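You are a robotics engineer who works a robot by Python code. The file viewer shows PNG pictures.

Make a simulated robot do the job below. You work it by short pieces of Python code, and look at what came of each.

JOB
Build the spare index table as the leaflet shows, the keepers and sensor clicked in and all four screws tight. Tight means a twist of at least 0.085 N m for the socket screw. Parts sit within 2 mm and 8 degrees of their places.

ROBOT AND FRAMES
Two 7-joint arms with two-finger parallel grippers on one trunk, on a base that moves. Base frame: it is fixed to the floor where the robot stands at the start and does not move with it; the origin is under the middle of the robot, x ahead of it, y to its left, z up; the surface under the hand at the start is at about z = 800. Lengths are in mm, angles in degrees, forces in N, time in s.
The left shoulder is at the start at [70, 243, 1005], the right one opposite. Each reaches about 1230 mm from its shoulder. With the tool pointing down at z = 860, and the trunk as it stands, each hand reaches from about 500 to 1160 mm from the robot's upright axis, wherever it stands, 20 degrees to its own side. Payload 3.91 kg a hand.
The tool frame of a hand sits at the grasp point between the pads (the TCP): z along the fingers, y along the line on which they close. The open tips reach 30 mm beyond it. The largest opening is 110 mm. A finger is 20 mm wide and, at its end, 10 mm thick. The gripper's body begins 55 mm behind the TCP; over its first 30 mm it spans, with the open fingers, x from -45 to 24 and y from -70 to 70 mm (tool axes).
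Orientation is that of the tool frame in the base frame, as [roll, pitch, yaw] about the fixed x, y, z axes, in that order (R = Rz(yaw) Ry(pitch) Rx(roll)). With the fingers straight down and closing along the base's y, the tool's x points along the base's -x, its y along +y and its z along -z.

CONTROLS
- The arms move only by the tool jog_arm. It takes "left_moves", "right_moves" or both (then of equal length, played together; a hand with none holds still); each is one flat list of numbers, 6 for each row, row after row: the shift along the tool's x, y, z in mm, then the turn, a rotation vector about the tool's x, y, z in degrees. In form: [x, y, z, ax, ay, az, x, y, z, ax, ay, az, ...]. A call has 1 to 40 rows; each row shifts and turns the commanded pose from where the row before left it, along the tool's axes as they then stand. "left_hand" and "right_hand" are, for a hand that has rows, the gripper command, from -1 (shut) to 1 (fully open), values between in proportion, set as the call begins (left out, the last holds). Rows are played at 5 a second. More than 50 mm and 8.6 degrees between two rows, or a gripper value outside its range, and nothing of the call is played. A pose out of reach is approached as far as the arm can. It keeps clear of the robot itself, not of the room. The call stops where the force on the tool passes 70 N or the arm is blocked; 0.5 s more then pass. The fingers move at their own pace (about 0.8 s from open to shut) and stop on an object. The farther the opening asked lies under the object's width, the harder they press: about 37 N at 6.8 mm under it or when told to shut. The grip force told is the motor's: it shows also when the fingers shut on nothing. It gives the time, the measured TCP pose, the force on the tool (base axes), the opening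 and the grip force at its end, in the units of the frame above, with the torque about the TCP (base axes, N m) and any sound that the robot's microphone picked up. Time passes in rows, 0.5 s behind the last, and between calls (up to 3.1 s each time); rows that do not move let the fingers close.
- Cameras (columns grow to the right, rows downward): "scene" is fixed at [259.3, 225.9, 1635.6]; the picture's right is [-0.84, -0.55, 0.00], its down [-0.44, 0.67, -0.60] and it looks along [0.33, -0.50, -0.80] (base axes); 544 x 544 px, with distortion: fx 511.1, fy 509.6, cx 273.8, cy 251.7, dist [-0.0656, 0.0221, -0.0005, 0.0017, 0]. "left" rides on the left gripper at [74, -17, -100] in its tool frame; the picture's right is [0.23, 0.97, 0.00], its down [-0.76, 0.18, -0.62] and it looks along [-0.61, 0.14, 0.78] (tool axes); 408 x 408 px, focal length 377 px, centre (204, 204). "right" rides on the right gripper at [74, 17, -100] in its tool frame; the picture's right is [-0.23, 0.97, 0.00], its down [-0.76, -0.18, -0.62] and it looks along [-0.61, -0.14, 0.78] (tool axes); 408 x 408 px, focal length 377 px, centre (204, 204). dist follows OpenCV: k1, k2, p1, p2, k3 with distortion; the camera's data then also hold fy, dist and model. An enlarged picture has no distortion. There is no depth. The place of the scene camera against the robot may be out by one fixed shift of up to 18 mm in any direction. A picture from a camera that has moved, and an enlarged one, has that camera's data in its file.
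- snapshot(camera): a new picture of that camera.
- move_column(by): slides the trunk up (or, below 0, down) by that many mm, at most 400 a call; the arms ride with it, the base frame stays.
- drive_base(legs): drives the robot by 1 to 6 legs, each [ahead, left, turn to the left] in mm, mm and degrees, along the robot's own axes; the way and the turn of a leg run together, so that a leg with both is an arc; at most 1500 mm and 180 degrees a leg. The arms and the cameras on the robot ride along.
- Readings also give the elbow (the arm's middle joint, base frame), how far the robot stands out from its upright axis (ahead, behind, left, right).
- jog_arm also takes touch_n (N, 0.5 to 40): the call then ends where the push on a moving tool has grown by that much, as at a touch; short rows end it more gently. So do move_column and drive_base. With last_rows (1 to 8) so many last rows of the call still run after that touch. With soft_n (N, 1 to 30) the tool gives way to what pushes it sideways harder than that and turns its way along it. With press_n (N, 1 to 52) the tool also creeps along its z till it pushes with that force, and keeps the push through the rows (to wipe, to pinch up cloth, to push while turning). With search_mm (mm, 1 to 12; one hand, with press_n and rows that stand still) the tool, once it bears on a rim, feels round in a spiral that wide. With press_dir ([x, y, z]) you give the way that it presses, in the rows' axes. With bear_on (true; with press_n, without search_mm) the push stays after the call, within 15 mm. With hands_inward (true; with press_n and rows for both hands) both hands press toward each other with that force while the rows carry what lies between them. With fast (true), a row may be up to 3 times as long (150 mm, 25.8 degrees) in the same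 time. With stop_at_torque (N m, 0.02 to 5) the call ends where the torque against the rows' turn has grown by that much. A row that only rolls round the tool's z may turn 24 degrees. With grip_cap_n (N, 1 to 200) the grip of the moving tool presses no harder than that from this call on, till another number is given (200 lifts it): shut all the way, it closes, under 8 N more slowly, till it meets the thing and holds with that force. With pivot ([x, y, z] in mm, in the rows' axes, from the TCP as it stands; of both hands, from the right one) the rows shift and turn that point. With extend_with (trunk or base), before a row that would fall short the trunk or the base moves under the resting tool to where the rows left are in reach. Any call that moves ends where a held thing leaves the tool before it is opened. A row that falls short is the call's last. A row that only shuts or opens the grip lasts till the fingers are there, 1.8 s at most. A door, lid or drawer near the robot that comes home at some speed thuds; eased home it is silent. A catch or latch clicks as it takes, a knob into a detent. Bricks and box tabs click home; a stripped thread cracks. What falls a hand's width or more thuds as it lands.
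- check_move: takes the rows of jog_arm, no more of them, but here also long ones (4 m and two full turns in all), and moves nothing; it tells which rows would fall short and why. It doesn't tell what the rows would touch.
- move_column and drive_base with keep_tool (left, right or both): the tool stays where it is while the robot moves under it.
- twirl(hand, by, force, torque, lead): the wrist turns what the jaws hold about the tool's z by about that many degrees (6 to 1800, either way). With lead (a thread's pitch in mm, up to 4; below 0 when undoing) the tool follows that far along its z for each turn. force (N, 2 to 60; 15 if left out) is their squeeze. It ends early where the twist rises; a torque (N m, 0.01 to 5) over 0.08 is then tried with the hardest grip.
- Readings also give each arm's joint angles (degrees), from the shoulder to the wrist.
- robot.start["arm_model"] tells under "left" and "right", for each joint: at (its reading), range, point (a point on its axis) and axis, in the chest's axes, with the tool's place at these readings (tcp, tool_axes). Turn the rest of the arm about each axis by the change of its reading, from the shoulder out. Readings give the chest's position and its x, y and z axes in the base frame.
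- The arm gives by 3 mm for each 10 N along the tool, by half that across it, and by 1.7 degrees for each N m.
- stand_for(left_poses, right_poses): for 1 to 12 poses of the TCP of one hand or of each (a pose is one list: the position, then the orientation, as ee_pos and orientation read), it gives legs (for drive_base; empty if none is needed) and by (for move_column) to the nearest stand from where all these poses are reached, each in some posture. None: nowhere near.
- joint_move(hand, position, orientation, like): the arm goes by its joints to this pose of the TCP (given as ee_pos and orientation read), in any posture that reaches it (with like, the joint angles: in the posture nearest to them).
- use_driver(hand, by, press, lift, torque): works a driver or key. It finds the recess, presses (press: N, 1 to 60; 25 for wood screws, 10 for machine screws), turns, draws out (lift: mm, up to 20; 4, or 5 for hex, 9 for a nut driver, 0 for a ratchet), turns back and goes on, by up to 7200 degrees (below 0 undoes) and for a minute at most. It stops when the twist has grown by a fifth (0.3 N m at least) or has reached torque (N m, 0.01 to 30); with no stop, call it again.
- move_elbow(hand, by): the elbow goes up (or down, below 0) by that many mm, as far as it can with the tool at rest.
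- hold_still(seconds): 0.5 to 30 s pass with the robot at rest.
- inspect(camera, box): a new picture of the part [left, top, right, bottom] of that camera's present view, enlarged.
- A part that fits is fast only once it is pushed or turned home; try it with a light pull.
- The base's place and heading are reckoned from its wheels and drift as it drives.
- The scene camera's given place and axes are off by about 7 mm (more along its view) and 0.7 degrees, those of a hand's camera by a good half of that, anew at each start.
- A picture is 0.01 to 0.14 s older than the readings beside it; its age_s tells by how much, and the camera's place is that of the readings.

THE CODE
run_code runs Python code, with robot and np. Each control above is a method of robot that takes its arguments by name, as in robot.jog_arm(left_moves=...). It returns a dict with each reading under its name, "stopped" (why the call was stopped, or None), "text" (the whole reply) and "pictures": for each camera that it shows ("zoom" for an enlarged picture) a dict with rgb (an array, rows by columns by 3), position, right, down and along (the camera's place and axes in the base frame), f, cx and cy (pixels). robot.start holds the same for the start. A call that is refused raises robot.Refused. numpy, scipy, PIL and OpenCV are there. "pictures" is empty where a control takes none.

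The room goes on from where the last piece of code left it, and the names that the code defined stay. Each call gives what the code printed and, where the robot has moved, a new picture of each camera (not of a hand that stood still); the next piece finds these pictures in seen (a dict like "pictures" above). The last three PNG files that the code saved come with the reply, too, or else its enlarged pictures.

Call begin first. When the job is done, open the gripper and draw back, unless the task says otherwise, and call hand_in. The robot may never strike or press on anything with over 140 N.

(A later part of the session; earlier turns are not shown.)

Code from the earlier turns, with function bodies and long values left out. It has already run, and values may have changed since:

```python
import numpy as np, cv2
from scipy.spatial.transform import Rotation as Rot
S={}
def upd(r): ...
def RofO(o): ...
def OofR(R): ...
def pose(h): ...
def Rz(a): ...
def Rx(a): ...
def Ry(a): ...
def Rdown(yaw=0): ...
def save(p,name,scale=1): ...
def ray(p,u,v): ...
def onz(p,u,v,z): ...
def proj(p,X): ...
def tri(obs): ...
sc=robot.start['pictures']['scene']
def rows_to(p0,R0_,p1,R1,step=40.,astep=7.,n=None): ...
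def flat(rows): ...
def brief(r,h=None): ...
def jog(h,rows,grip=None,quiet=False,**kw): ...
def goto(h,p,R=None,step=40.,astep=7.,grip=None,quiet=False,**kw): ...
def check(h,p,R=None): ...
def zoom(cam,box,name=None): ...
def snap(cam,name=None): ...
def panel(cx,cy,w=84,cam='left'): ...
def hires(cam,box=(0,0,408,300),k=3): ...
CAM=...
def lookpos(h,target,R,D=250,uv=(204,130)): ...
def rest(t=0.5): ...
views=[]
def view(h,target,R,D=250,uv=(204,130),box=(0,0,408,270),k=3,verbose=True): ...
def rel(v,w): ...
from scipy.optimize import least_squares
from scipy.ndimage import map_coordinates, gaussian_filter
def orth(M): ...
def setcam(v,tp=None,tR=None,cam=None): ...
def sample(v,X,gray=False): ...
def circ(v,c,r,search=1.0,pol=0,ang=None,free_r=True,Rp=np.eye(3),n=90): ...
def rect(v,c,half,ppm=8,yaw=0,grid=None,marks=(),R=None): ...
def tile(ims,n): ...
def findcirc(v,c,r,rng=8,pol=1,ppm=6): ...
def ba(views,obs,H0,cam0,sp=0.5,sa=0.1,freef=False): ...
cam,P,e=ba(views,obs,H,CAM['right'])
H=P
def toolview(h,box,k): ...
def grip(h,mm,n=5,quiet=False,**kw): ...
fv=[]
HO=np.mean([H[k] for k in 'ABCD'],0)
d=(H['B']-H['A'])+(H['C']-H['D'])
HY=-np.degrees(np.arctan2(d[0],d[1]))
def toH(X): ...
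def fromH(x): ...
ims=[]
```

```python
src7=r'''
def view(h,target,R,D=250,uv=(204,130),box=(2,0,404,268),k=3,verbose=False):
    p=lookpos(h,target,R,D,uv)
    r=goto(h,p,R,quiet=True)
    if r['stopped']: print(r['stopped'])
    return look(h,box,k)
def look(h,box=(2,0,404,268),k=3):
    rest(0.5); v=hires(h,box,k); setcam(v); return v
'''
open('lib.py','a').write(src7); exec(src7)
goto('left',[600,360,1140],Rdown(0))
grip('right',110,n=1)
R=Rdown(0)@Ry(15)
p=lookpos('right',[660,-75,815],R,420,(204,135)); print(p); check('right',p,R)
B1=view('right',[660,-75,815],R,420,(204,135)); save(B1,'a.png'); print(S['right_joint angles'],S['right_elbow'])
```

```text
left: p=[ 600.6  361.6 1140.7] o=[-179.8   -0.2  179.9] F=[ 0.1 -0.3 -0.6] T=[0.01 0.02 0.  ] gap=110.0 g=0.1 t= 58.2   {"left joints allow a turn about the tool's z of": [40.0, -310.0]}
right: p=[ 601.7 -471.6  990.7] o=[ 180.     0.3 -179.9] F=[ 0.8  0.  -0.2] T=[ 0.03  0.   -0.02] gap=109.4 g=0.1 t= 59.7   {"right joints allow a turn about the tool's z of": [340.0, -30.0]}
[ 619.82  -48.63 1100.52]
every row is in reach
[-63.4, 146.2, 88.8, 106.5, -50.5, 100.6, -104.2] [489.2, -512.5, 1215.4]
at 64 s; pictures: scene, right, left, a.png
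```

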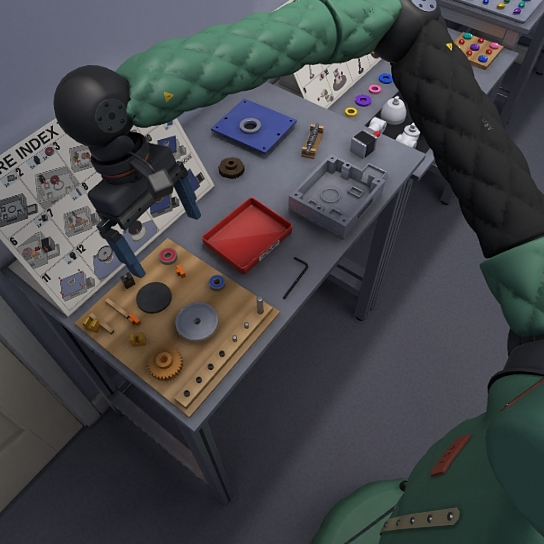

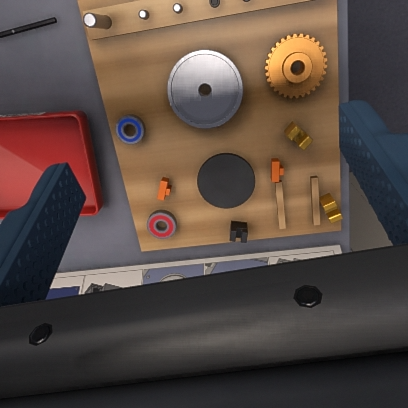

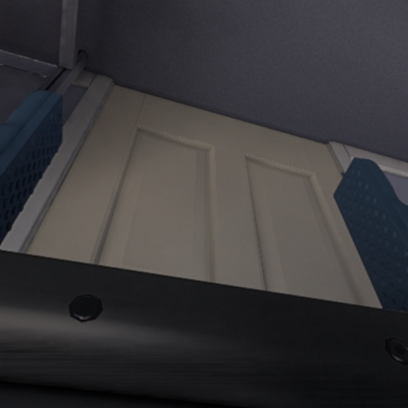

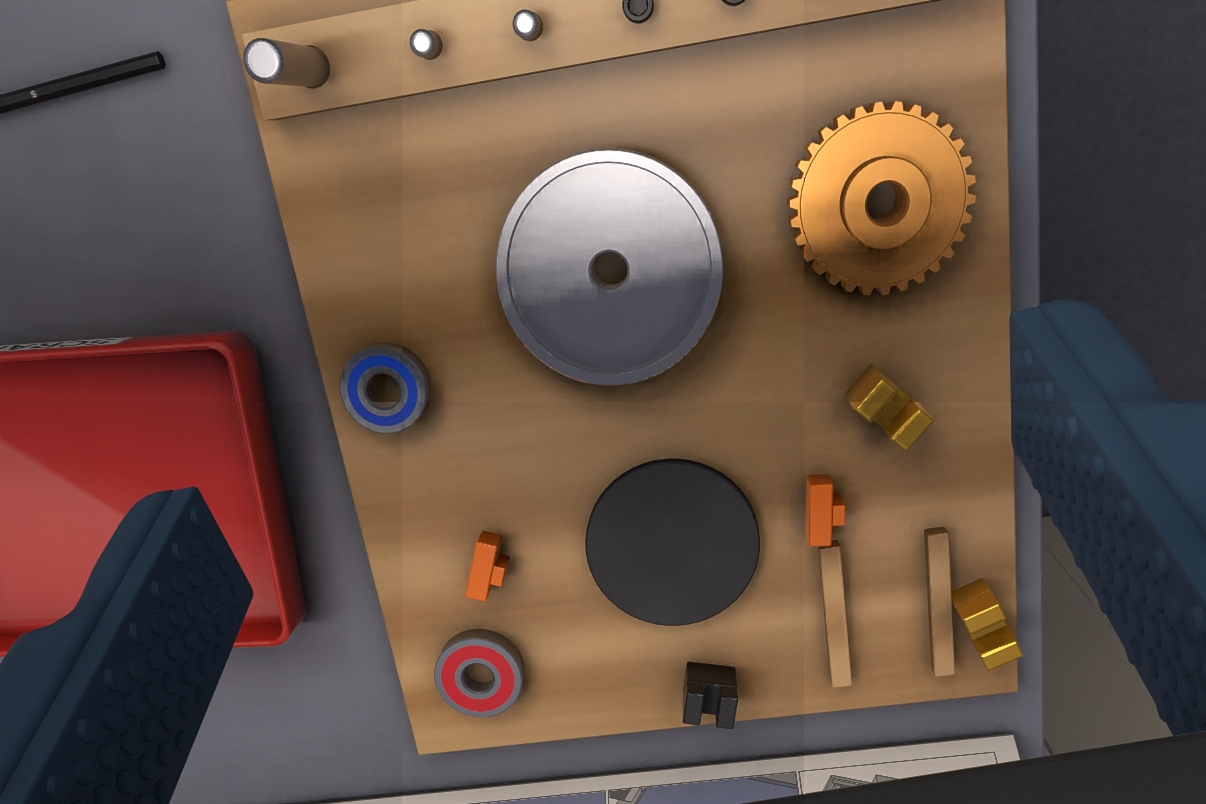

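```python
for n,(u,v_) in dict(red=(478,678),blue=(382,390),k1=(485,566),k2=(820,511),sens=(710,700),s1=(890,408),s2=(988,625),mat=(672,542),tab=(609,268),wheel=(887,201),shaft=(313,66),d1=(428,45),d2=(528,25)).items():
    print(n,onz(B1,u,v_,822))
R=Rdown(0)
B2=view('right',[760,-130,820],R,230); save(B2,'a.png'); print(B2['tp'],S['right_joint angles'],S['right_elbow'])
B3=view('right',[740,-10,820],R,230); save(B3,'b.png'); print(B3['tp'],S['right_joint angles'],S['right_elbow'])
```

```text
red [ 756.35 -147.05  822.  ]
blue [ 637.04 -150.9   822.  ]
k1 [ 710.32 -131.73  822.  ]
k2 [713.28  -3.87 822.  ]
sens [783.07 -57.79 822.  ]
s1 [680.25  25.63 822.  ]
s2 [770.69  51.44 822.  ]
mat [714.62 -59.56 822.  ]
tab [612.86 -61.23 822.  ]
wheel [611.42  33.03 822.  ]
shaft [ 530.82 -141.79  822.  ]
d1 [ 533.33 -103.18  822.  ]
d2 [534.98 -70.29 822.  ]
[ 734.7 -127.1  916.6] [-60.4, 142.4, 64.1, 107.8, -70.1, 76.9, -117.4] [468.2, -543.2, 1209.7]
[725.2 -64.3 918.2] [-65.6, 146.3, 71.7, 107.0, -72.2, 80.2, -111.4] [503.0, -512.0, 1183.0]
at 68 s; pictures: scene, right, a.png, b.png
```

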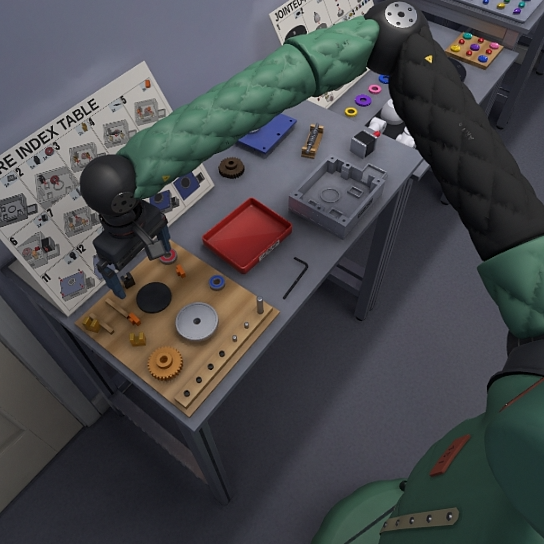

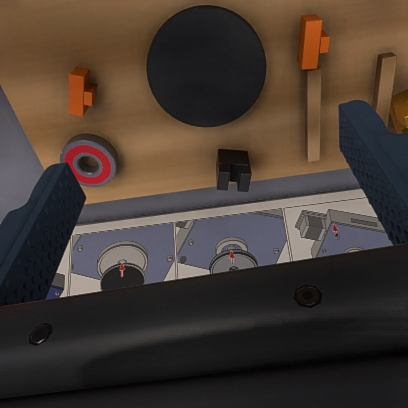

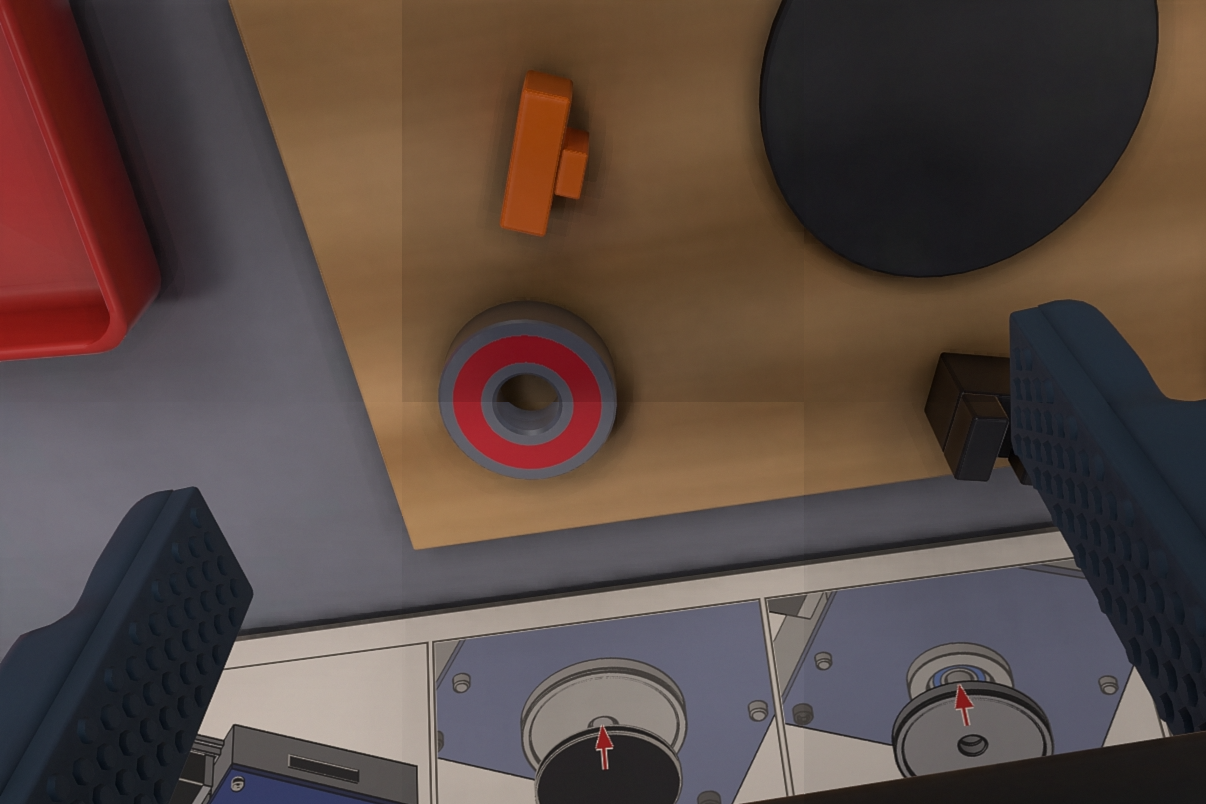

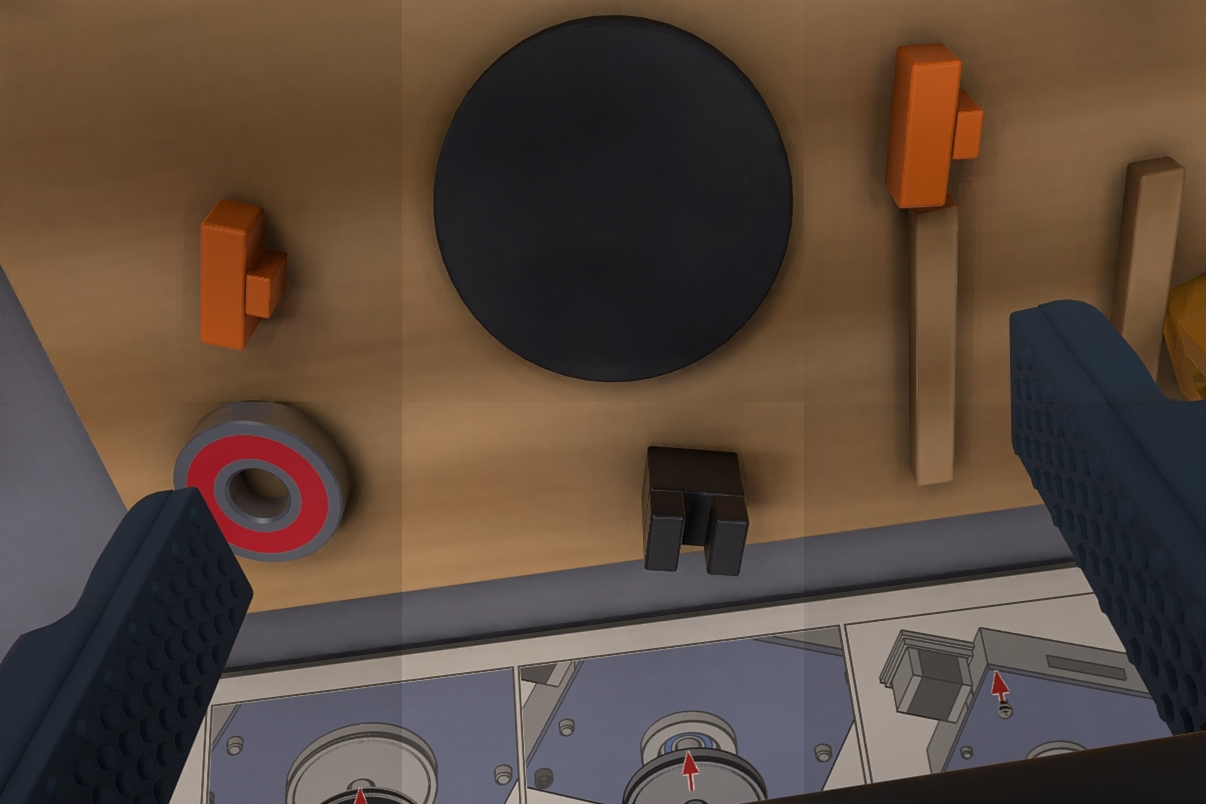

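```python
src8=r'''
AM=robot.start['arm_model']
def chestT():
    return np.array(S['chest position']),np.array(S['chest axes']).T
def fk(h,q,full=False):
    m=AM[h]; R=np.eye(3); t=np.zeros(3); pts=[]; axs=[]
    for i in range(7):
        a=np.array(m['axis'][i]); a=a/np.linalg.norm(a); p=np.array(m['point'][i])
        pts.append(R@p+t); axs.append(R@a)
        Ri=Rot.from_rotvec(a*(q[i]-m['at'][i]),degrees=True).as_matrix()
        t=t+R@(p-Ri@p); R=R@Ri
    P=R@np.array(m['tcp'])+t; RR=R@np.array(m['tool_axes']).T
    return (P,RR,np.array(pts),np.array(axs)) if full else (P,RR)
def ikbest(h,p,R,q0,off=(0,0,0)):
    """posture with the widest joint margin near q0; off: shift of the chest"""
    cp,cR=chestT(); pc=cR.T@(np.array(p)-cp-np.array(off)); Rc=cR.T@R
    rg=np.array(AM[h]['range']); q=np.array(q0,float)
    for it in range(150):
        P,RR,pts,axs=fk(h,q,True)
        J=np.vstack([np.cross(axs,P-pts).T*np.pi/180,axs.T*3])
        e=np.r_[pc-P,Rot.from_matrix(Rc@RR.T).as_rotvec(degrees=True)*3]
        Jp=J.T@np.linalg.inv(J@J.T+1e-3*np.eye(6))
        g=np.exp(-(q-rg[:,0])/10)-np.exp(-(rg[:,1]-q)/10); g[6]=0
        g=(np.eye(7)-Jp@J)@g; g=g/(np.linalg.norm(g)+1e-9)*3*(1-it/150)
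        dq=Jp@e; dq*=min(1,10/(np.abs(dq).max()+1e-9)); q=q+dq+g
    P,RR,pts,_=fk(h,q,True)
    mg=np.minimum(q-rg[:,0],rg[:,1]-q)[:6]
    return q,mg.min(),int(mg.argmin())+1,cR@pts[3]+cp+off,np.linalg.norm(P-pc)
'''
open('lib.py','a').write(src8); exec(src8)
cp,cR=chestT(); P_,R_=fk('right',S['right_joint angles']); print(cR@P_+cp,pose('right')[0])
T={'sad2':[765,50,850],'wheel':[611,33,850],'screw':[535,50,860],'shaft':[530,-142,870],'hous':[530,-467,850],'hi':[530,-467,980],'motor':[600,-680,850],'lid':[850,-590,850]}
q0=[0,100,15,125,-65,90,-140]
for off in ((0,0,0),(0,0,150),(-100,0,0),(-100,0,150),(0,-200,100),(-100,100,100)):
    print(off)
    for k,p in T.items():
        q,m,j,el,er=ikbest('right',p,Rdown(0),q0,off); print('  ',k,np.round(q),round(m),'J',j,np.round(el),round(er,1))
```

```text
[719.87 -62.27 924.78] [725.2 -64.3 918.2]
(0, 0, 0)
   sad2 [ -70.  160.   67.   96.  -72.   73. -110.] -13 J 2 [ 565. -389. 1172.] 0.0
   wheel [-65. 155.  67. 117. -74.  69. -95.] -8 J 2 [ 536. -433. 1207.] 0.0
   screw [-64. 156.  70. 125. -75.  70. -85.] -9 J 2 [ 536. -423. 1215.] 0.0
   shaft [ -50.  137.   53.  135.  -74.   66. -101.] 9 J 4 [ 404. -585. 1257.] 0.0
   hous [ -10.  108.    5.  129.  -79.   75. -140.] 15 J 4 [ 138. -752. 1166.] 0.0
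   hi [   0.  114.    7.  126.  -66.   82. -144.] 18 J 4 [ 109. -731. 1228.] 0.0
   motor [  -4.  107.   -7.  106.  -76.   75. -167.] 38 J 4 [ 120. -756. 1159.] 0.0
   lid [ -52.  131.   28.   78.  -58.   68. -171.] 14 J 1 [ 381. -634. 1209.] 0.0
(0, 0, 150)
   sad2 [ -76.  163.   60.   95.  -78.   63. -108.] -16 J 2 [ 589. -364. 1260.] 0.0
   wheel [-73. 159.  58. 116. -86.  60. -90.] -12 J 2 [ 572. -400. 1288.] 0.0
   screw [-73. 160.  60. 124. -89.  62. -80.] -13 J 2 [ 576. -389. 1288.] 0.0
   shaft [-60. 143.  43. 134. -91.  54. -93.] 4 J 2 [ 473. -544. 1353.] 0.0
   hous [ -32.  109.    9.  128.  -92.   61. -135.] 16 J 4 [ 198. -749. 1286.] 0.0
   hi [ -12.  107.    5.  129.  -81.   74. -139.] 15 J 4 [ 143. -754. 1306.] 0.0
   motor [  62.   89.  -74.  104.  -93.   78. -164.] 37 J 6 [ 120. -778. 1142.] 0.0
   lid [ -61.  136.   21.   77.  -52.   53. -174.] 5 J 1 [ 434. -607. 1319.] 0.0
(-100, 0, 0)
   sad2 [ -73.  164.   69.   80.  -71.   77. -121.] -17 J 2 [ 484. -351. 1143.] 0.0
   wheel [ -67.  157.   66.  105.  -72.   71. -106.] -10 J 2 [ 449. -416. 1190.] 0.0
   screw [-66. 157.  68. 113. -73.  71. -97.] -10 J 2 [ 444. -418. 1202.] 0.0
   shaft [ -53.  140.   53.  122.  -71.   67. -111.] 7 J 2 [ 333. -562. 1247.] 0.0
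   hous [ -31.  115.   22.  117.  -75.   70. -143.] 27 J 4 [ 128. -720. 1198.] 0.0
   hi [ -22.  117.   25.  115.  -67.   81. -146.] 29 J 4 [  99. -713. 1234.] 0.0
   motor [ -32.  114.   16.   93.  -70.   72. -170.] 33 J 2 [ 123. -728. 1182.] 0.0
   lid [ -62.  141.   31.   58.  -48.   71. -180.] 4 J 1 [ 370. -564. 1178.] 0.0
(-100, 0, 150)
   sad2 [ -80.  167.   61.   79.  -74.   66. -120.] -20 J 2 [ 501. -329. 1232.] 0.0
   wheel [ -74.  161.   58.  103.  -80.   61. -103.] -14 J 2 [ 479. -388. 1276.] 0.0
   screw [-73. 160.  60. 112. -84.  62. -93.] -13 J 2 [ 477. -388. 1284.] 0.0
   shaft [ -62.  145.   44.  122.  -83.   55. -105.] 2 J 2 [ 389. -528. 1346.] 0.0
   hous [ -44.  121.   17.  116.  -82.   53. -140.] 22 J 1 [ 198. -697. 1335.] 0.0
   hi [ -33.  116.   22.  118.  -76.   68. -143.] 26 J 4 [ 135. -719. 1345.] 0.0
   motor [ -45.  118.   12.   92.  -67.   55. -171.] 21 J 1 [ 184. -710. 1316.] 0.0
   lid [ -71.  145.   23.   56.  -39.   59. -184.] -5 J 1 [ 409. -536. 1272.] 0.0
(0, -200, 100)
   sad2 [ -84.  179.   75.   79.  -81.   77. -104.] -32 J 2 [ 612. -414. 1149.] 0.0
   wheel [-81. 175.  74. 101. -84.  74. -86.] -28 J 2 [ 609. -449. 1176.] 0.0
   screw [-82. 177.  77. 108. -86.  75. -77.] -30 J 2 [ 610. -429. 1175.] 0.0
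   shaft [-70. 159.  65. 125. -84.  65. -81.] -12 J 2 [ 565. -597. 1267.] 0.0
   hous [ -48.  129.   31.  136.  -88.   56. -109.] 8 J 4 [ 358. -846. 1319.] 0.0
   hi [ -38.  124.   39.  136.  -74.   69. -116.] 8 J 4 [ 293. -873. 1342.] 0.0
   motor [ -35.  114.   16.  120.  -83.   62. -141.] 24 J 4 [ 233. -928. 1273.] 0.0
   lid [ -60.  140.   34.   89.  -62.   58. -151.] 6 J 1 [ 457. -771. 1292.] 0.0
(-100, 100, 100)
   sad2 [ -73.  159.   57.   85.  -70.   65. -125.] -12 J 2 [ 471. -304. 1236.] 0.0
   wheel [ -67.  152.   53.  109.  -77.   60. -109.] -5 J 2 [ 431. -368. 1280.] 0.0
   screw [ -65.  151.   55.  119.  -80.   60. -100.] -4 J 2 [ 423. -374. 1291.] 0.0
   shaft [ -53.  135.   38.  123.  -79.   57. -117.] 12 J 2 [ 307. -504. 1323.] 0.0
   hous [ -33.  111.   12.  111.  -80.   63. -153.] 33 J 4 [ 113. -639. 1258.] 0.0
   hi [ -20.  111.   13.  111.  -74.   76. -155.] 33 J 4 [  74. -640. 1283.] 0.0
   motor [ -41.  115.   11.   82.  -64.   62. -183.] 25 J 1 [ 154. -625. 1260.] 0.0
   lid [ -71.  144.   19.   45.  -32.   66. -195.] -5 J 1 [ 402. -449. 1214.] 0.0
at 68 s; pictures: none, as the robot has not moved
```

```python
q0=[110,50,-100,120,-75,75,-120]
for off in ((0,0,0),(0,0,100),(-70,-100,0),(-70,-100,100)):
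    print(off)
    for k,p in T.items():
        q,m,j,el,er=ikbest('right',p,Rdown(0),q0,off); print('  ',k,np.round(q),round(m),'J',j,np.round(el),round(er,1))
```

```text
(0, 0, 0)
   sad2 [ 105.   22. -106.   96.  -77.   78. -109.] 37 J 6 [ 573. -403. 1132.] 0.0
   wheel [ 108.   27. -105.  117.  -79.   76.  -93.] 27 J 4 [ 549. -451. 1150.] 0.0
   screw [ 110.   25. -104.  125.  -78.   75.  -84.] 19 J 4 [ 549. -436. 1170.] 0.0
   shaft [ 112.   49. -106.  135.  -80.   80.  -98.] 9 J 4 [ 427. -626. 1137.] 0.0
   hous [  99.   87.  -94.  129.  -87.   93. -138.] 15 J 4 [ 137. -776. 1013.] 0.0
   hi [ 126.   84. -107.  126.  -76.  103. -137.] 12 J 6 [ 152. -773. 1051.] 0.0
   motor [  66.   90.  -63.  106.  -89.   94. -164.] 21 J 6 [ 110. -779. 1008.] 0.0
   lid [ 104.   61. -108.   78.  -82.   86. -164.] 29 J 6 [ 361. -693. 1067.] 0.0
(0, 0, 100)
   sad2 [  96.   22. -105.   96.  -85.   77. -107.] 38 J 6 [ 586. -404. 1151.] 0.0
   wheel [  98.   27. -106.  117.  -89.   76.  -91.] 27 J 4 [ 568. -451. 1162.] 0.0
   screw [  99.   25. -106.  125.  -90.   75.  -81.] 19 J 4 [ 573. -433. 1177.] 0.0
   shaft [  99.   49. -106.  135.  -92.   79.  -95.] 9 J 4 [ 447. -626. 1157.] 0.0
   hous [  80.   87.  -88.  129.  -95.   84. -137.] 15 J 4 [ 140. -776. 1095.] 0.0
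   hi [ 105.   87.  -97.  129.  -84.   95. -137.] 15 J 4 [ 139. -776. 1120.] 0.0
   motor [  61.   90.  -68.  105.  -92.   83. -164.] 32 J 6 [ 113. -779. 1100.] 0.0
   lid [  93.   61. -102.   78.  -86.   81. -164.] 34 J 6 [ 366. -694. 1115.] 0.0
(-70, -100, 0)
   sad2 [ 103.    9. -105.   78.  -75.   80. -114.] 32 J 2 [ 531. -386. 1114.] 0.0
   wheel [ 106.   15. -105.  102.  -76.   77.  -97.] 38 J 6 [ 515. -447. 1144.] 0.0
   screw [ 108.   14. -104.  110.  -76.   76.  -89.] 34 J 4 [ 511. -437. 1163.] 0.0
   shaft [ 111.   36. -106.  123.  -78.   78.  -97.] 21 J 4 [ 437. -624. 1157.] 0.0
   hous [ 108.   72. -106.  125.  -85.   87. -127.] 19 J 4 [ 198. -841. 1060.] 0.0
   hi [ 126.   69. -112.  122.  -73.   94. -129.] 21 J 6 [ 190. -832. 1126.] 0.0
   motor [ 106.   79. -104.  105.  -87.   90. -154.] 25 J 6 [ 134. -863. 1034.] 0.0
   lid [ 103.   50. -108.   72.  -80.   85. -160.] 30 J 6 [ 371. -729. 1077.] 0.0
(-70, -100, 100)
   sad2 [  94.    9. -103.   77.  -83.   79. -113.] 32 J 2 [ 541. -387. 1135.] 0.0
   wheel [  97.   15. -104.  102.  -86.   76.  -95.] 38 J 2 [ 531. -447. 1157.] 0.0
   screw [  98.   14. -104.  110.  -86.   76.  -86.] 34 J 4 [ 531. -436. 1172.] 0.0
   shaft [ 100.   36. -106.  123.  -89.   77.  -94.] 21 J 4 [ 458. -624. 1173.] 0.0
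   hous [  93.   72. -102.  125.  -94.   82. -127.] 19 J 4 [ 205. -841. 1110.] 0.0
   hi [ 113.   71. -108.  125.  -82.   89. -128.] 19 J 4 [ 196. -840. 1175.] 0.0
   motor [  90.   79.  -97.  105.  -92.   83. -154.] 32 J 6 [ 138. -863. 1102.] 0.0
   lid [  93.   50. -103.   72.  -84.   80. -159.] 35 J 6 [ 376. -730. 1119.] 0.0
at 68 s; pictures: none, as the robot has not moved
```

```python
goto('right',[690,-120,1020],Rdown(0))
goto('right',[640,-380,1060],Rdown(0))
r=upd(robot.drive_base(legs=[[-70,-50,0]])); brief(r); print(r['robot x, y, heading'],r['chest position'])
r=upd(robot.move_column(by=70)); brief(r); print(r['chest position'],r['right_joint angles'],r['right_elbow'])
p,R=pose('right'); q,m,j,el,er=ikbest('right',[570,-430,1060],Rdown(0),[110,60,-100,120,-75,75,-120]); print(q,m,el)
r=upd(robot.joint_move(hand='right',position=[570,-430,1060],orientation=[180,0,180],like=[float(x) for x in q])); brief(r); print(r['right_joint angles'],r['right_elbow'])
```

```text
right: p=[ 688.9 -118.5 1020.2] o=[179.5  -0.1 179.6] F=[-0.8  0.  -0.7] T=[-0.01 -0.03  0.02] gap=109.4 g=0.2 t= 69.2   {"right joints allow a turn about the tool's z of": [290.0, -60.0]}
right: p=[ 639.8 -382.1 1062. ] o=[ 179.9    0.1 -179.9] F=[-0.8  1.  -0.1] T=[ 0.02 -0.02  0.  ] gap=109.4 g=0.1 t= 71.7   {"right joints allow a turn about the tool's z of": [330.0, -40.0]}
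left: p=[ 531.1  310.6 1140.4] o=[-179.9   -0.3  179.9] F=[ 0.  -0.3  0.6] T=[-0.01  0.    0.02] gap=110.0 g=0.1 | right: p=[ 571.6 -432.7 1061. ] o=[ 180.    -0.1 -179.8] F=[ 0.1 -0.5  0.1] T=[ 0.    0.03 -0.01] gap=109.4 g=0.1 t= 73.3   
[-71.0, -51.2, -0.1] [-61.8, -50.4, 1005.1]
left: p=[ 531.   312.3 1208.3] o=[-179.9   -0.3  179.9] F=[0.6 0.8 0.4] T=[ 0.   -0.01  0.04] gap=110.0 g=0.0 | right: p=[ 571.6 -431.9 1130.9] o=[-179.9   -0.1 -179.8] F=[0.2 0.5 0.3] T=[0.03 0.04 0.01] gap=109.4 g=0.1 t= 74.8   
[-61.3, -49.5, 1075.5] [-44.9, 115.5, 64.1, 113.8, -67.3, 96.9, -133.7] [197.3, -763.3, 1251.8]
[ 125.8    66.84 -112.57  116.61  -73.12   93.48 -132.42] 21.518037863284434 [ 208.09 -773.36 1208.77]
left: p=[ 530.6  310.6 1210.1] o=[-179.9   -0.2  179.9] F=[ 0.5 -0.2  1. ] T=[0.01 0.04 0.01] gap=110.0 g=0.1 | right: p=[ 570.4 -430.  1059.2] o=[ 179.7   -0.1 -180. ] F=[ 0.4  0.2 -0.6] T=[0.03 0.03 0.  ] gap=109.4 g=0.0 t= 86.0   
[121.1, 67.9, -106.0, 117.6, -74.0, 95.8, -131.1] [209.9, -781.2, 1190.7]
at 86 s; pictures: scene, right, left
```

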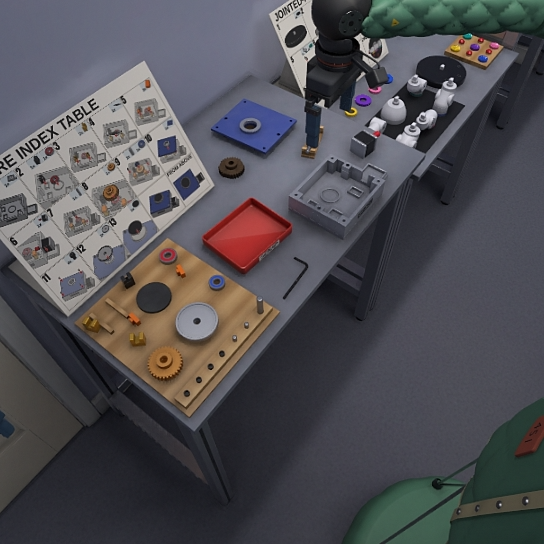

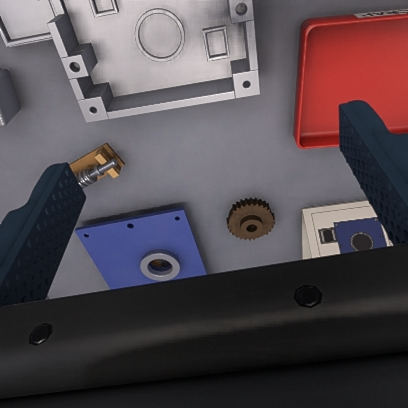

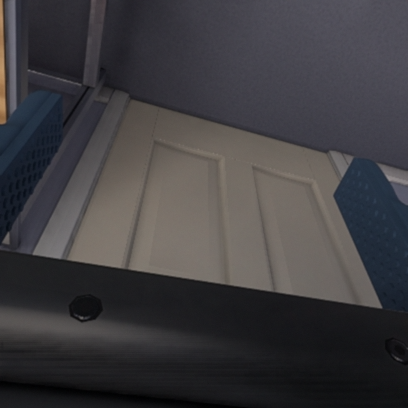

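```python
src9=r'''
HOLES={'A':([-59,-69,0],3.2),'B':([-59,69,0],3.2),'C':([59,69,0],3.2),'D':([59,-69,0],3.2),'P':([0,71,0],4.25),'Q':([20,-71,0],4.25)}
def toH(X): return Rz(HY).T@(np.array(X)-HO)
def fromH(x): return HO+Rz(HY)@np.array(x,float)
def hfix(v,rng=4,use='ABCDPQ',dz=0,syaw=0.1,verbose=True,rad=None):
    """corrects the view's pose so that the housing lies at HO,HY; returns the true tool pose"""
    ob=[]
    for k in use:
        x,r0=HOLES[k]; r0=(rad or {}).get(k,r0); X=fromH(np.array(x)+[0,0,dz]); uv=proj(v,X)[0]
        if not(10<uv[0]<v['rgb'].shape[1]-10 and 10<uv[1]<v['rgb'].shape[0]-10): continue
        c,s=findcirc(v,X,r0,rng)
        f=circ(v,c,r0,0.5,pol=1) if s>0.45 else None
        if f and f[2]>0.7 and abs(f[1]-r0)<0.35: ob.append((k,X,proj(v,f[0])[0]))
    if not ob: print('no holes'); v['p'],v['R']=v['tp'],v['tR']; return None
    def fn(e):
        w=dict(f=v['f'],cx=v['cx'],cy=v['cy'],cam=v['cam'])
        setcam(w,v['tp']+e[:3],Rot.from_rotvec(e[3:],degrees=True).as_matrix()@v['tR'])
        return np.r_[np.ravel([(proj(w,X)[0]-uv)/(0.15*v['f']/1131) for k,X,uv in ob]),e/[2,2,0.7,0.08,0.08,syaw]]
    s=least_squares(fn,np.zeros(6),loss='soft_l1',f_scale=3); e=s.x
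    v['p']=v['tp']+e[:3]; v['R']=Rot.from_rotvec(e[3:],degrees=True).as_matrix()@v['tR']; v['e']=e
    setcam(v,v['p'],v['R'])
    if verbose: print('holes',''.join(o[0] for o in ob),'corr',e,'rms',round(float(np.sqrt(np.mean(s.fun[:-6]**2))),2),'tcpH',toH(v['p']))
    return e
'''
open('lib.py','a').write(src9); exec(src9)
es=[]
for yaw,D in ((0,290),(-90,320),(-45,330),(-10,280)):
    v=view('right',fromH([0,0,-15]),Rdown(yaw),D); es.append(hfix(v,8,syaw=1)); print(S['right_joint angles'],S['right_elbow'])
print(np.mean(es,0))
save(v,'a.png',0.4)
```

```text
holes CDPQ corr [-0.16  0.38 -0.9  -0.01  0.02 -0.08] rms 0.43 tcpH [-51.1    7.2  137.68]
[119.1, 76.9, -109.0, 127.3, -79.8, 93.3, -130.4] [143.7, -814.7, 1142.9]
holes ADPQ corr [ 0.56 -0.84 -0.35  0.02 -0.07  0.01] rms 0.23 tcpH [ 10.3   65.16 162.93]
[121.0, 65.9, -111.4, 120.3, -76.2, 90.3, -38.1] [225.6, -772.4, 1196.1]
holes ACDPQ corr [ 0.39 -0.35 -0.48 -0.    0.04 -0.03] rms 0.26 tcpH [-40.14  56.76 172.49]
[121.6, 70.6, -108.7, 126.3, -75.7, 92.8, -80.5] [187.7, -793.2, 1179.5]
holes ACDPQ corr [-0.46 -0.13 -1.1  -0.04  0.04 -0.02] rms 0.4 tcpH [-44.52  14.21 127.48]
[117.8, 75.8, -109.2, 126.9, -80.3, 92.1, -119.6] [153.8, -806.3, 1142.9]
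[ 0.08 -0.24 -0.71 -0.01  0.01 -0.03]
at 96 s; pictures: scene, right, a.png
```

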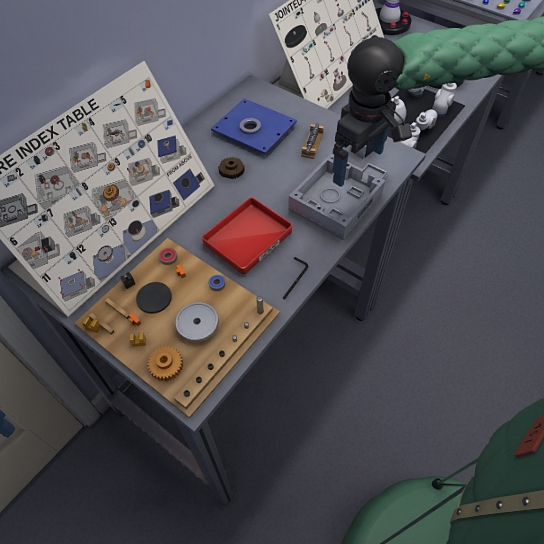

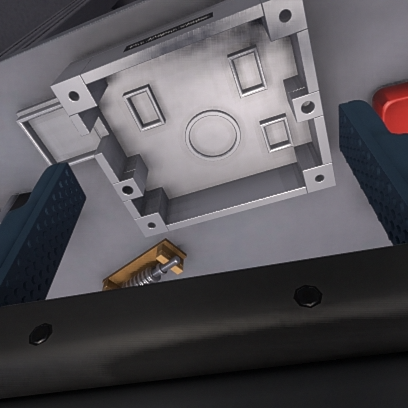

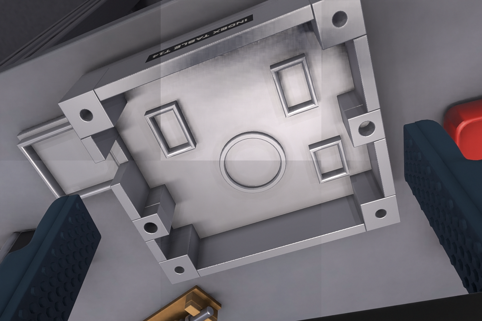

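```python
HO=HO+[0,0.2,0.4]
print('leaflet',tri([(B2,765,598),(B3,517,666)]),tri([(B2,973,743),(B3,678,810-0)]) ,tri([(B2,823,661),(B3,566,727)]), tri([(B2,433,642),(B3,211,706)]),tri([(B2,461,682),(B3,234,745)]))
print('board corner',tri([(B2,414,548),(B1,419,753)]))
print('leaf top',onz(sc,146,61,1050),onz(sc,146,61,1000))
goto('right',[640,-300,1010],Rdown(-50),quiet=True)
R=Rdown(-100)
p=lookpos('right',[775,-58,825],R,250); print(p)
B4=view('right',[775,-58,825],R,250); save(B4,'a.png'); print(B4['tp'],S['right_joint angles'],S['right_elbow'])
```

```text
leaflet (array([ 821.04, -109.14,  813.05]), [0.4, 0.4]) (array([832.6 , -72.84, 857.36]), [0.46, 0.46]) (array([831.14, -98.79, 826.85]), [0.38, 0.38]) (array([ 815.95, -188.81,  813.47]), [0.34, 0.34]) (array([ 822.07, -182.68,  822.8 ]), [0.31, 0.31])
board corner (array([ 794.73, -187.33,  804.61]), [0.03, 0.03])
leaf top [ 976.68 -401.13 1050.  ] [1037.94 -454.66 1000.  ]
[787.52 -27.18 941.69]
[787.2 -27.1 941.3] [109.4, 19.2, -111.7, 84.5, -70.5, 76.8, -20.4] [496.7, -435.1, 1236.6]
at 101 s; pictures: scene, right, a.png
```

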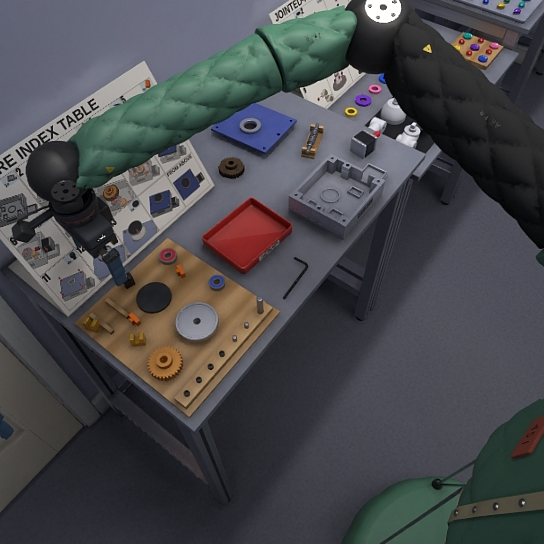

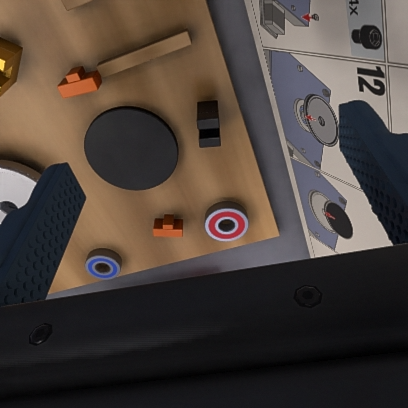

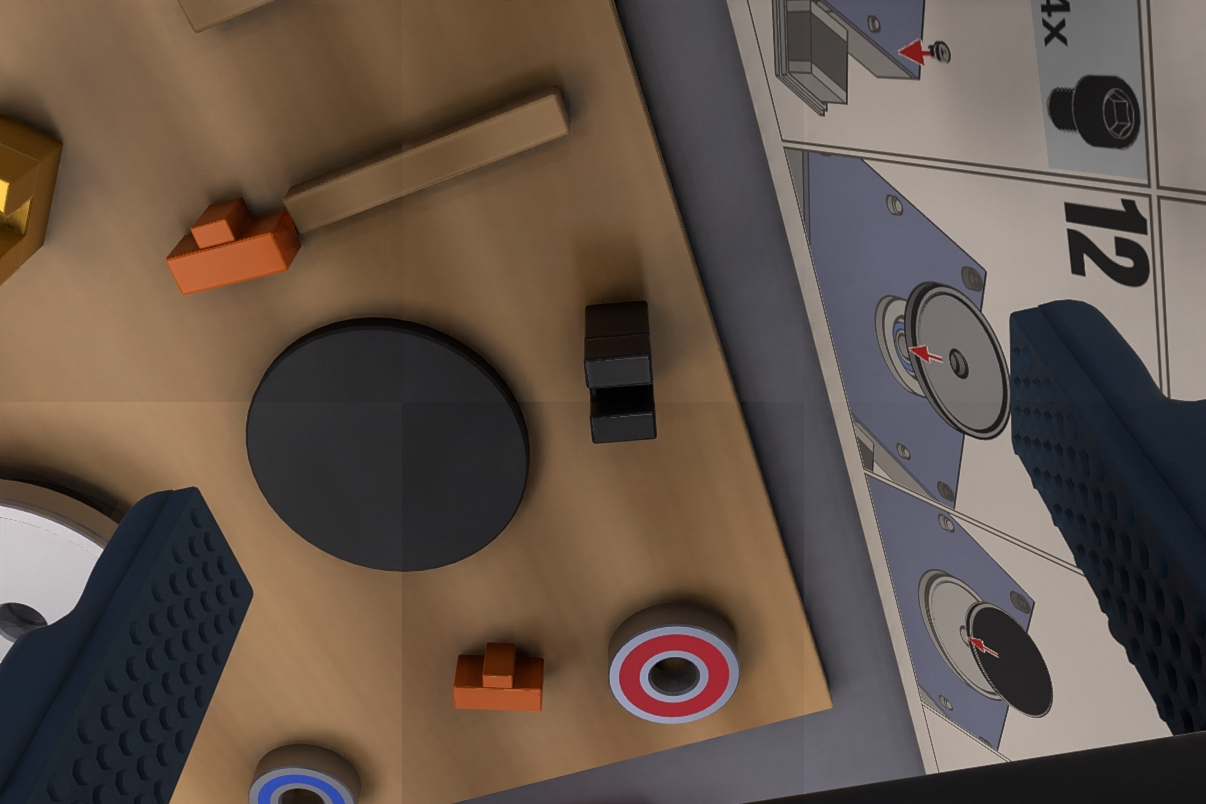

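```python
cs=[tri([(B4,*a),(B3,*b)]) for a,b in (((586,361),(748,522)),((650,356),(739,576)),((656,438),(645,570)),((593,443),(651,516)),((585,305),(738,452)))]
for c in cs: print(c)
print('board corner',tri([(B2,414,548),(B1,419,753),(B4,832,707)]))
print('red',tri([(B2,528,402),(B1,478,678),(B4,674,677),(B3,259,494)]))
print('k1 top',tri([(B2,500,230),(B3,201,344),(B4,543,710)]),tri([(B2,544,236),(B3,244,349),(B4,543,686)]),tri([(B2,522,90),(B3,202,222),(B4,454,710)]))
print('mat',tri([(B4,386,450),(B3,613,203),(B1,672,543)]))
```

```text
(array([776.39, -46.14, 834.04]), [0.53, 0.53])
(array([788.9 , -50.02, 834.61]), [0.56, 0.56])
(array([783.09, -68.56, 834.18]), [0.81, 0.81])
(array([770.24, -64.49, 834.14]), [0.9, 0.9])
(array([776.16, -45.62, 806.86]), [0.71, 0.71])
board corner (array([ 793.14, -186.13,  806.48]), [0.56, 0.61, 1.16])
red (array([ 757.77, -148.23,  816.88]), [0.19, 0.88, 0.88, 0.54])
k1 top (array([ 721.29, -142.91,  820.03]), [0.78, 0.63, 1.05]) (array([ 724.57, -135.7 ,  818.98]), [0.72, 0.63, 0.99]) (array([ 699.39, -132.28,  820.79]), [0.87, 0.28, 0.78])
mat (array([717.89, -60.06, 808.9 ]), [1.24, 1.22, 1.79])
at 101 s; pictures: none, as the robot has not moved
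```

```python
src10=r'''
def zv(h,X,w=102,tool=False,base=None):
    """one enlarged picture centred on X (base frame, or tool frame)"""
    tp,tR=(np.zeros(3),np.eye(3)) if tool else (pose(h) if base is None else base)
    n=setcam(dict(f=377.1,cx=204,cy=204,cam=h),tp,tR); u,v=proj(n,X)[0]
    x0=int(np.clip(u-w/2,0,408-w)); y0=int(np.clip(v-w/2,0,408-w))
    z=zoom(h,[x0,y0,x0+w,y0+w]); z=dict(rgb=z['rgb'].astype(np.uint8),f=z['f'],cx=z['cx'],cy=z['cy'],cam=h,tp=tp,tR=tR)
    return setcam(z)
def rectE(a,b,z,x0=0,y0=0):
    c=[[x0+a/2,y0+b/2,z],[x0-a/2,y0+b/2,z],[x0-a/2,y0-b/2,z],[x0+a/2,y0-b/2,z]]
    return [(c[i],c[(i+1)%4]) for i in range(4)]
def circE(r,z,a0=0,a1=360,n=24,x0=0,y0=0):
    t=np.radians(np.linspace(a0,a1,n+1)); P=np.stack([x0+r*np.cos(t),y0+r*np.sin(t),z+0*t],1)
    return [(P[i],P[i+1]) for i in range(n)]
def gam(im,g=0.55): return (255*(im/255.)**g).astype(np.uint8)
def draw(v,E,p,R,im=None,col=(0,255,255),g=0.6,s=1):
    if im is None:
        im=gam(v['rgb'],g)
        if s!=1: im=cv2.resize(im,None,fx=s,fy=s,interpolation=cv2.INTER_CUBIC)
    for a,b in E:
        uv=proj(v,np.array([a,b],float)@R.T+p)*s-0.5
        cv2.line(im,tuple((uv[0]*16).astype(int)),tuple((uv[1]*16).astype(int)),col,1,cv2.LINE_AA,4)
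    return im
def efit(vs,E,p,R,dof=(0,1,5),search=(2,1,0.5,0.3),prior=None,g=0.6,verbose=True,sp=0.7):
    """fit edges E (object frame; one list, or one list per view); dof in the object's axes"""
    if isinstance(vs,dict): vs=[vs]; E=[E]
    p=np.array(p,float); p0=p.copy(); R0_=R.copy(); dof=list(dof); x=np.zeros(6); D=[]
    for v,EE in zip(vs,E):
        P=[];T=[]
        for a,b in EE:
            a=np.array(a,float);b=np.array(b,float);L=np.linalg.norm(b-a); n=max(1,int(L/sp))
            for t in (np.arange(n)+.5)/n: P.append(a+(b-a)*t); T.append((b-a)/L)
        D.append((v,np.array(P),np.array(T),gaussian_filter(gam(v['rgb'],g).astype(np.float32),(0.8,0.8,0))))
    def pr(x): return p0+R0_@x[:3],R0_@Rot.from_rotvec(x[3:],degrees=True).as_matrix()
    for s in search:
        pp,RR=pr(x); M=[]
        for v,P,T,im in D:
            X=P@RR.T+pp; uv=proj(v,X); t=proj(v,X+T@RR.T*0.1)-uv; t/=np.linalg.norm(t,axis=1)[:,None]; nn=np.stack([-t[:,1],t[:,0]],1)
            ppm=v['f']/((X.mean(0)-v['position'])@v['along']); o=np.arange(-s*ppm-1,s*ppm+1.01,0.25)
            I=0
            for k in (-2,0,2):
                Q=uv[:,None]+nn[:,None]*o[None,:,None]+t[:,None]*k-0.5
                I=I+np.stack([map_coordinates(im[...,c],[Q[...,1],Q[...,0]],order=1,mode='nearest') for c in range(3)],-1)/3
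            G=np.linalg.norm(I[:,4:]-I[:,:-4],axis=-1); o=o[2:-2]; j=(G*np.exp(-0.5*(o/(s*ppm*1.2))**2)).argmax(1)
            w=G[np.arange(len(j)),j]; w=np.clip(w/max(np.percentile(w,50),1.5),0,1)*((j>0)&(j<len(o)-1))
            w*=(uv[:,0]>3)&(uv[:,1]>3)&(uv[:,0]<im.shape[1]-3)&(uv[:,1]<im.shape[0]-3)
            M.append((v,P,uv+nn*o[j][:,None],nn,w,ppm))
        def fn(y,raw=False):
            xx=x.copy(); xx[dof]=y; pp,RR=pr(xx)
            r=np.concatenate([((proj(v,P@RR.T+pp)-q)*nn).sum(1)/ppm*(1 if raw else w) for v,P,q,nn,w,ppm in M])
            return r if raw else np.r_[r,y*0.003 if prior is None else y/np.array(prior)*0.3]
        x[dof]=least_squares(fn,x[dof],loss='cauchy',f_scale=max(0.1,s/5)).x
    r=fn(x[dof],True); pp,RR=pr(x)
    if verbose: print('fit dx',x,'inl',round(float(np.mean(np.abs(r)<0.2)),2),'p',pp,'o',OofR(RR))
    return pp,RR
def yawof(R): return np.degrees(np.arctan2(R[1,0],R[0,0]))
def tyaw(R): return np.degrees(np.arctan2(-R[1,0],-R[0,0]))
'''
open('lib.py','a').write(src10); exec(src10)
ZB=806
sp_,sR=np.array([779.7,-57.3,ZB]),Rz(-108.3)   # object: x long, origin bottom centre
r=goto('right',[779.7,-57.3,880],Rdown(-108.3),grip=30/55-1)
rest()
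v=zv('right',sp_+[0,0,16],90)
Es=rectE(6.6,13.6,28,6.5)+rectE(6.6,13.6,28,-6.5)
Eb=[([-10,-7,0],[-10,7,0])]
p1,R1=efit(v,Es,sp_,sR)
save(np.hstack([draw(v,[],p1,R1,s=1.5),draw(v,Es+Eb+rectE(20,14,14),p1,R1,s=1.5)]),'a.png')
```

```text
right: p=[780.4 -58.3 880.2] o=[179.7  -0.1  71.3] F=[ 1.4  0.3 -0.4] T=[-0.02 -0.04 -0.02] gap=29.4 g=0.1 t= 101.5   {"right joints allow a turn about the tool's z of": [200.0, -160.0]}
fit dx [-0.29  0.26  0.    0.    0.    0.01] inl 0.69 p [780.04 -57.11 806.  ] o [   0.      0.   -108.29]
at 102 s; pictures: scene, right, a.png
```

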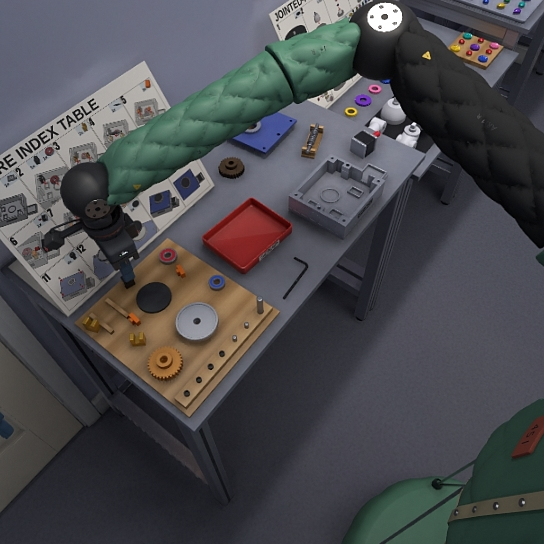

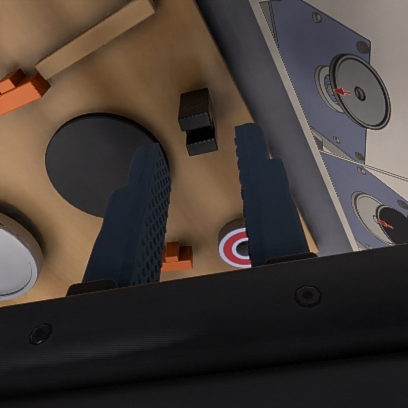

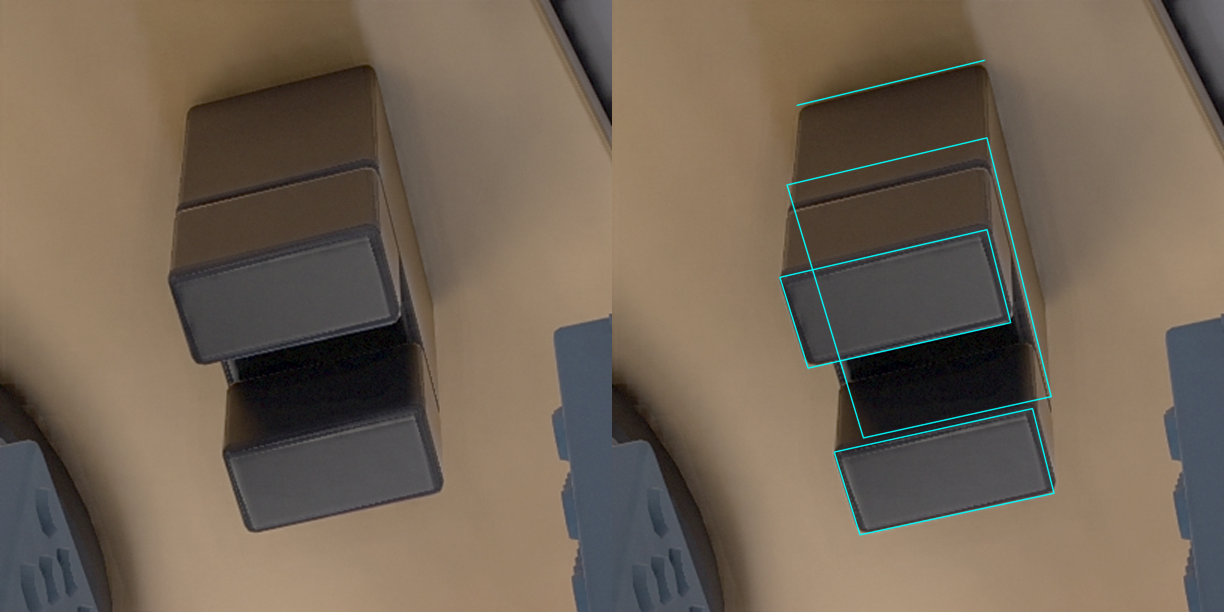

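```python
r=goto('right',[p1[0],p1[1],847],Rdown(yawof(R1)),step=10,touch_n=5)
r=grip('right',0,n=4)
r=jog('right',[[0,0,-10,0,0,0]]*2+[[0,0,-30,0,0,0]]*2)
rest()
v=zv('right',[0,0,30],90,tool=True)
RT=np.diag([-1.,1,-1])
Es2=[([-10,-6.3,0],[-10,6.3,0]),([-10,-6.3,18],[-10,6.3,18]),([-10,-6.3,28],[-10,6.3,28]),([10,-6.3,28],[10,6.3,28]),([-3.2,-6.3,28],[-3.2,6.3,28]),([3.2,-6.3,28],[3.2,6.3,28])]
save(np.hstack([draw(v,[],p1,R1,s=1.5),draw(v,Es2,np.array([0,0,41.]),RT,s=1.5)]),'a.png')
```

```text
right: p=[779.7 -57.1 847.7] o=[-179.9    0.4   71.8] F=[1.1 0.  0.2] T=[ 0.   -0.03  0.  ] gap=29.4 g=0.0 t= 104.4   {"right joints allow a turn about the tool's z of": [200.0, -160.0]}
right: p=[779.4 -56.8 848.2] o=[-179.9    0.5   71.9] F=[ 0.3 -0.4 -0.4] T=[ 0.01 -0.03 -0.03] gap=13.2 g=37.4 t= 105.8   {"right joints allow a turn about the tool's z of": [200.0, -160.0]}
right: p=[780.1 -57.1 929. ] o=[-179.8    0.5   71.8] F=[-0.5  0.8  0.2] T=[ 0.01 -0.01 -0.01] gap=13.2 g=37.2 t= 107.1   {"right joints allow a turn about the tool's z of": [200.0, -160.0]}
at 108 s; pictures: scene, right, a.png
```

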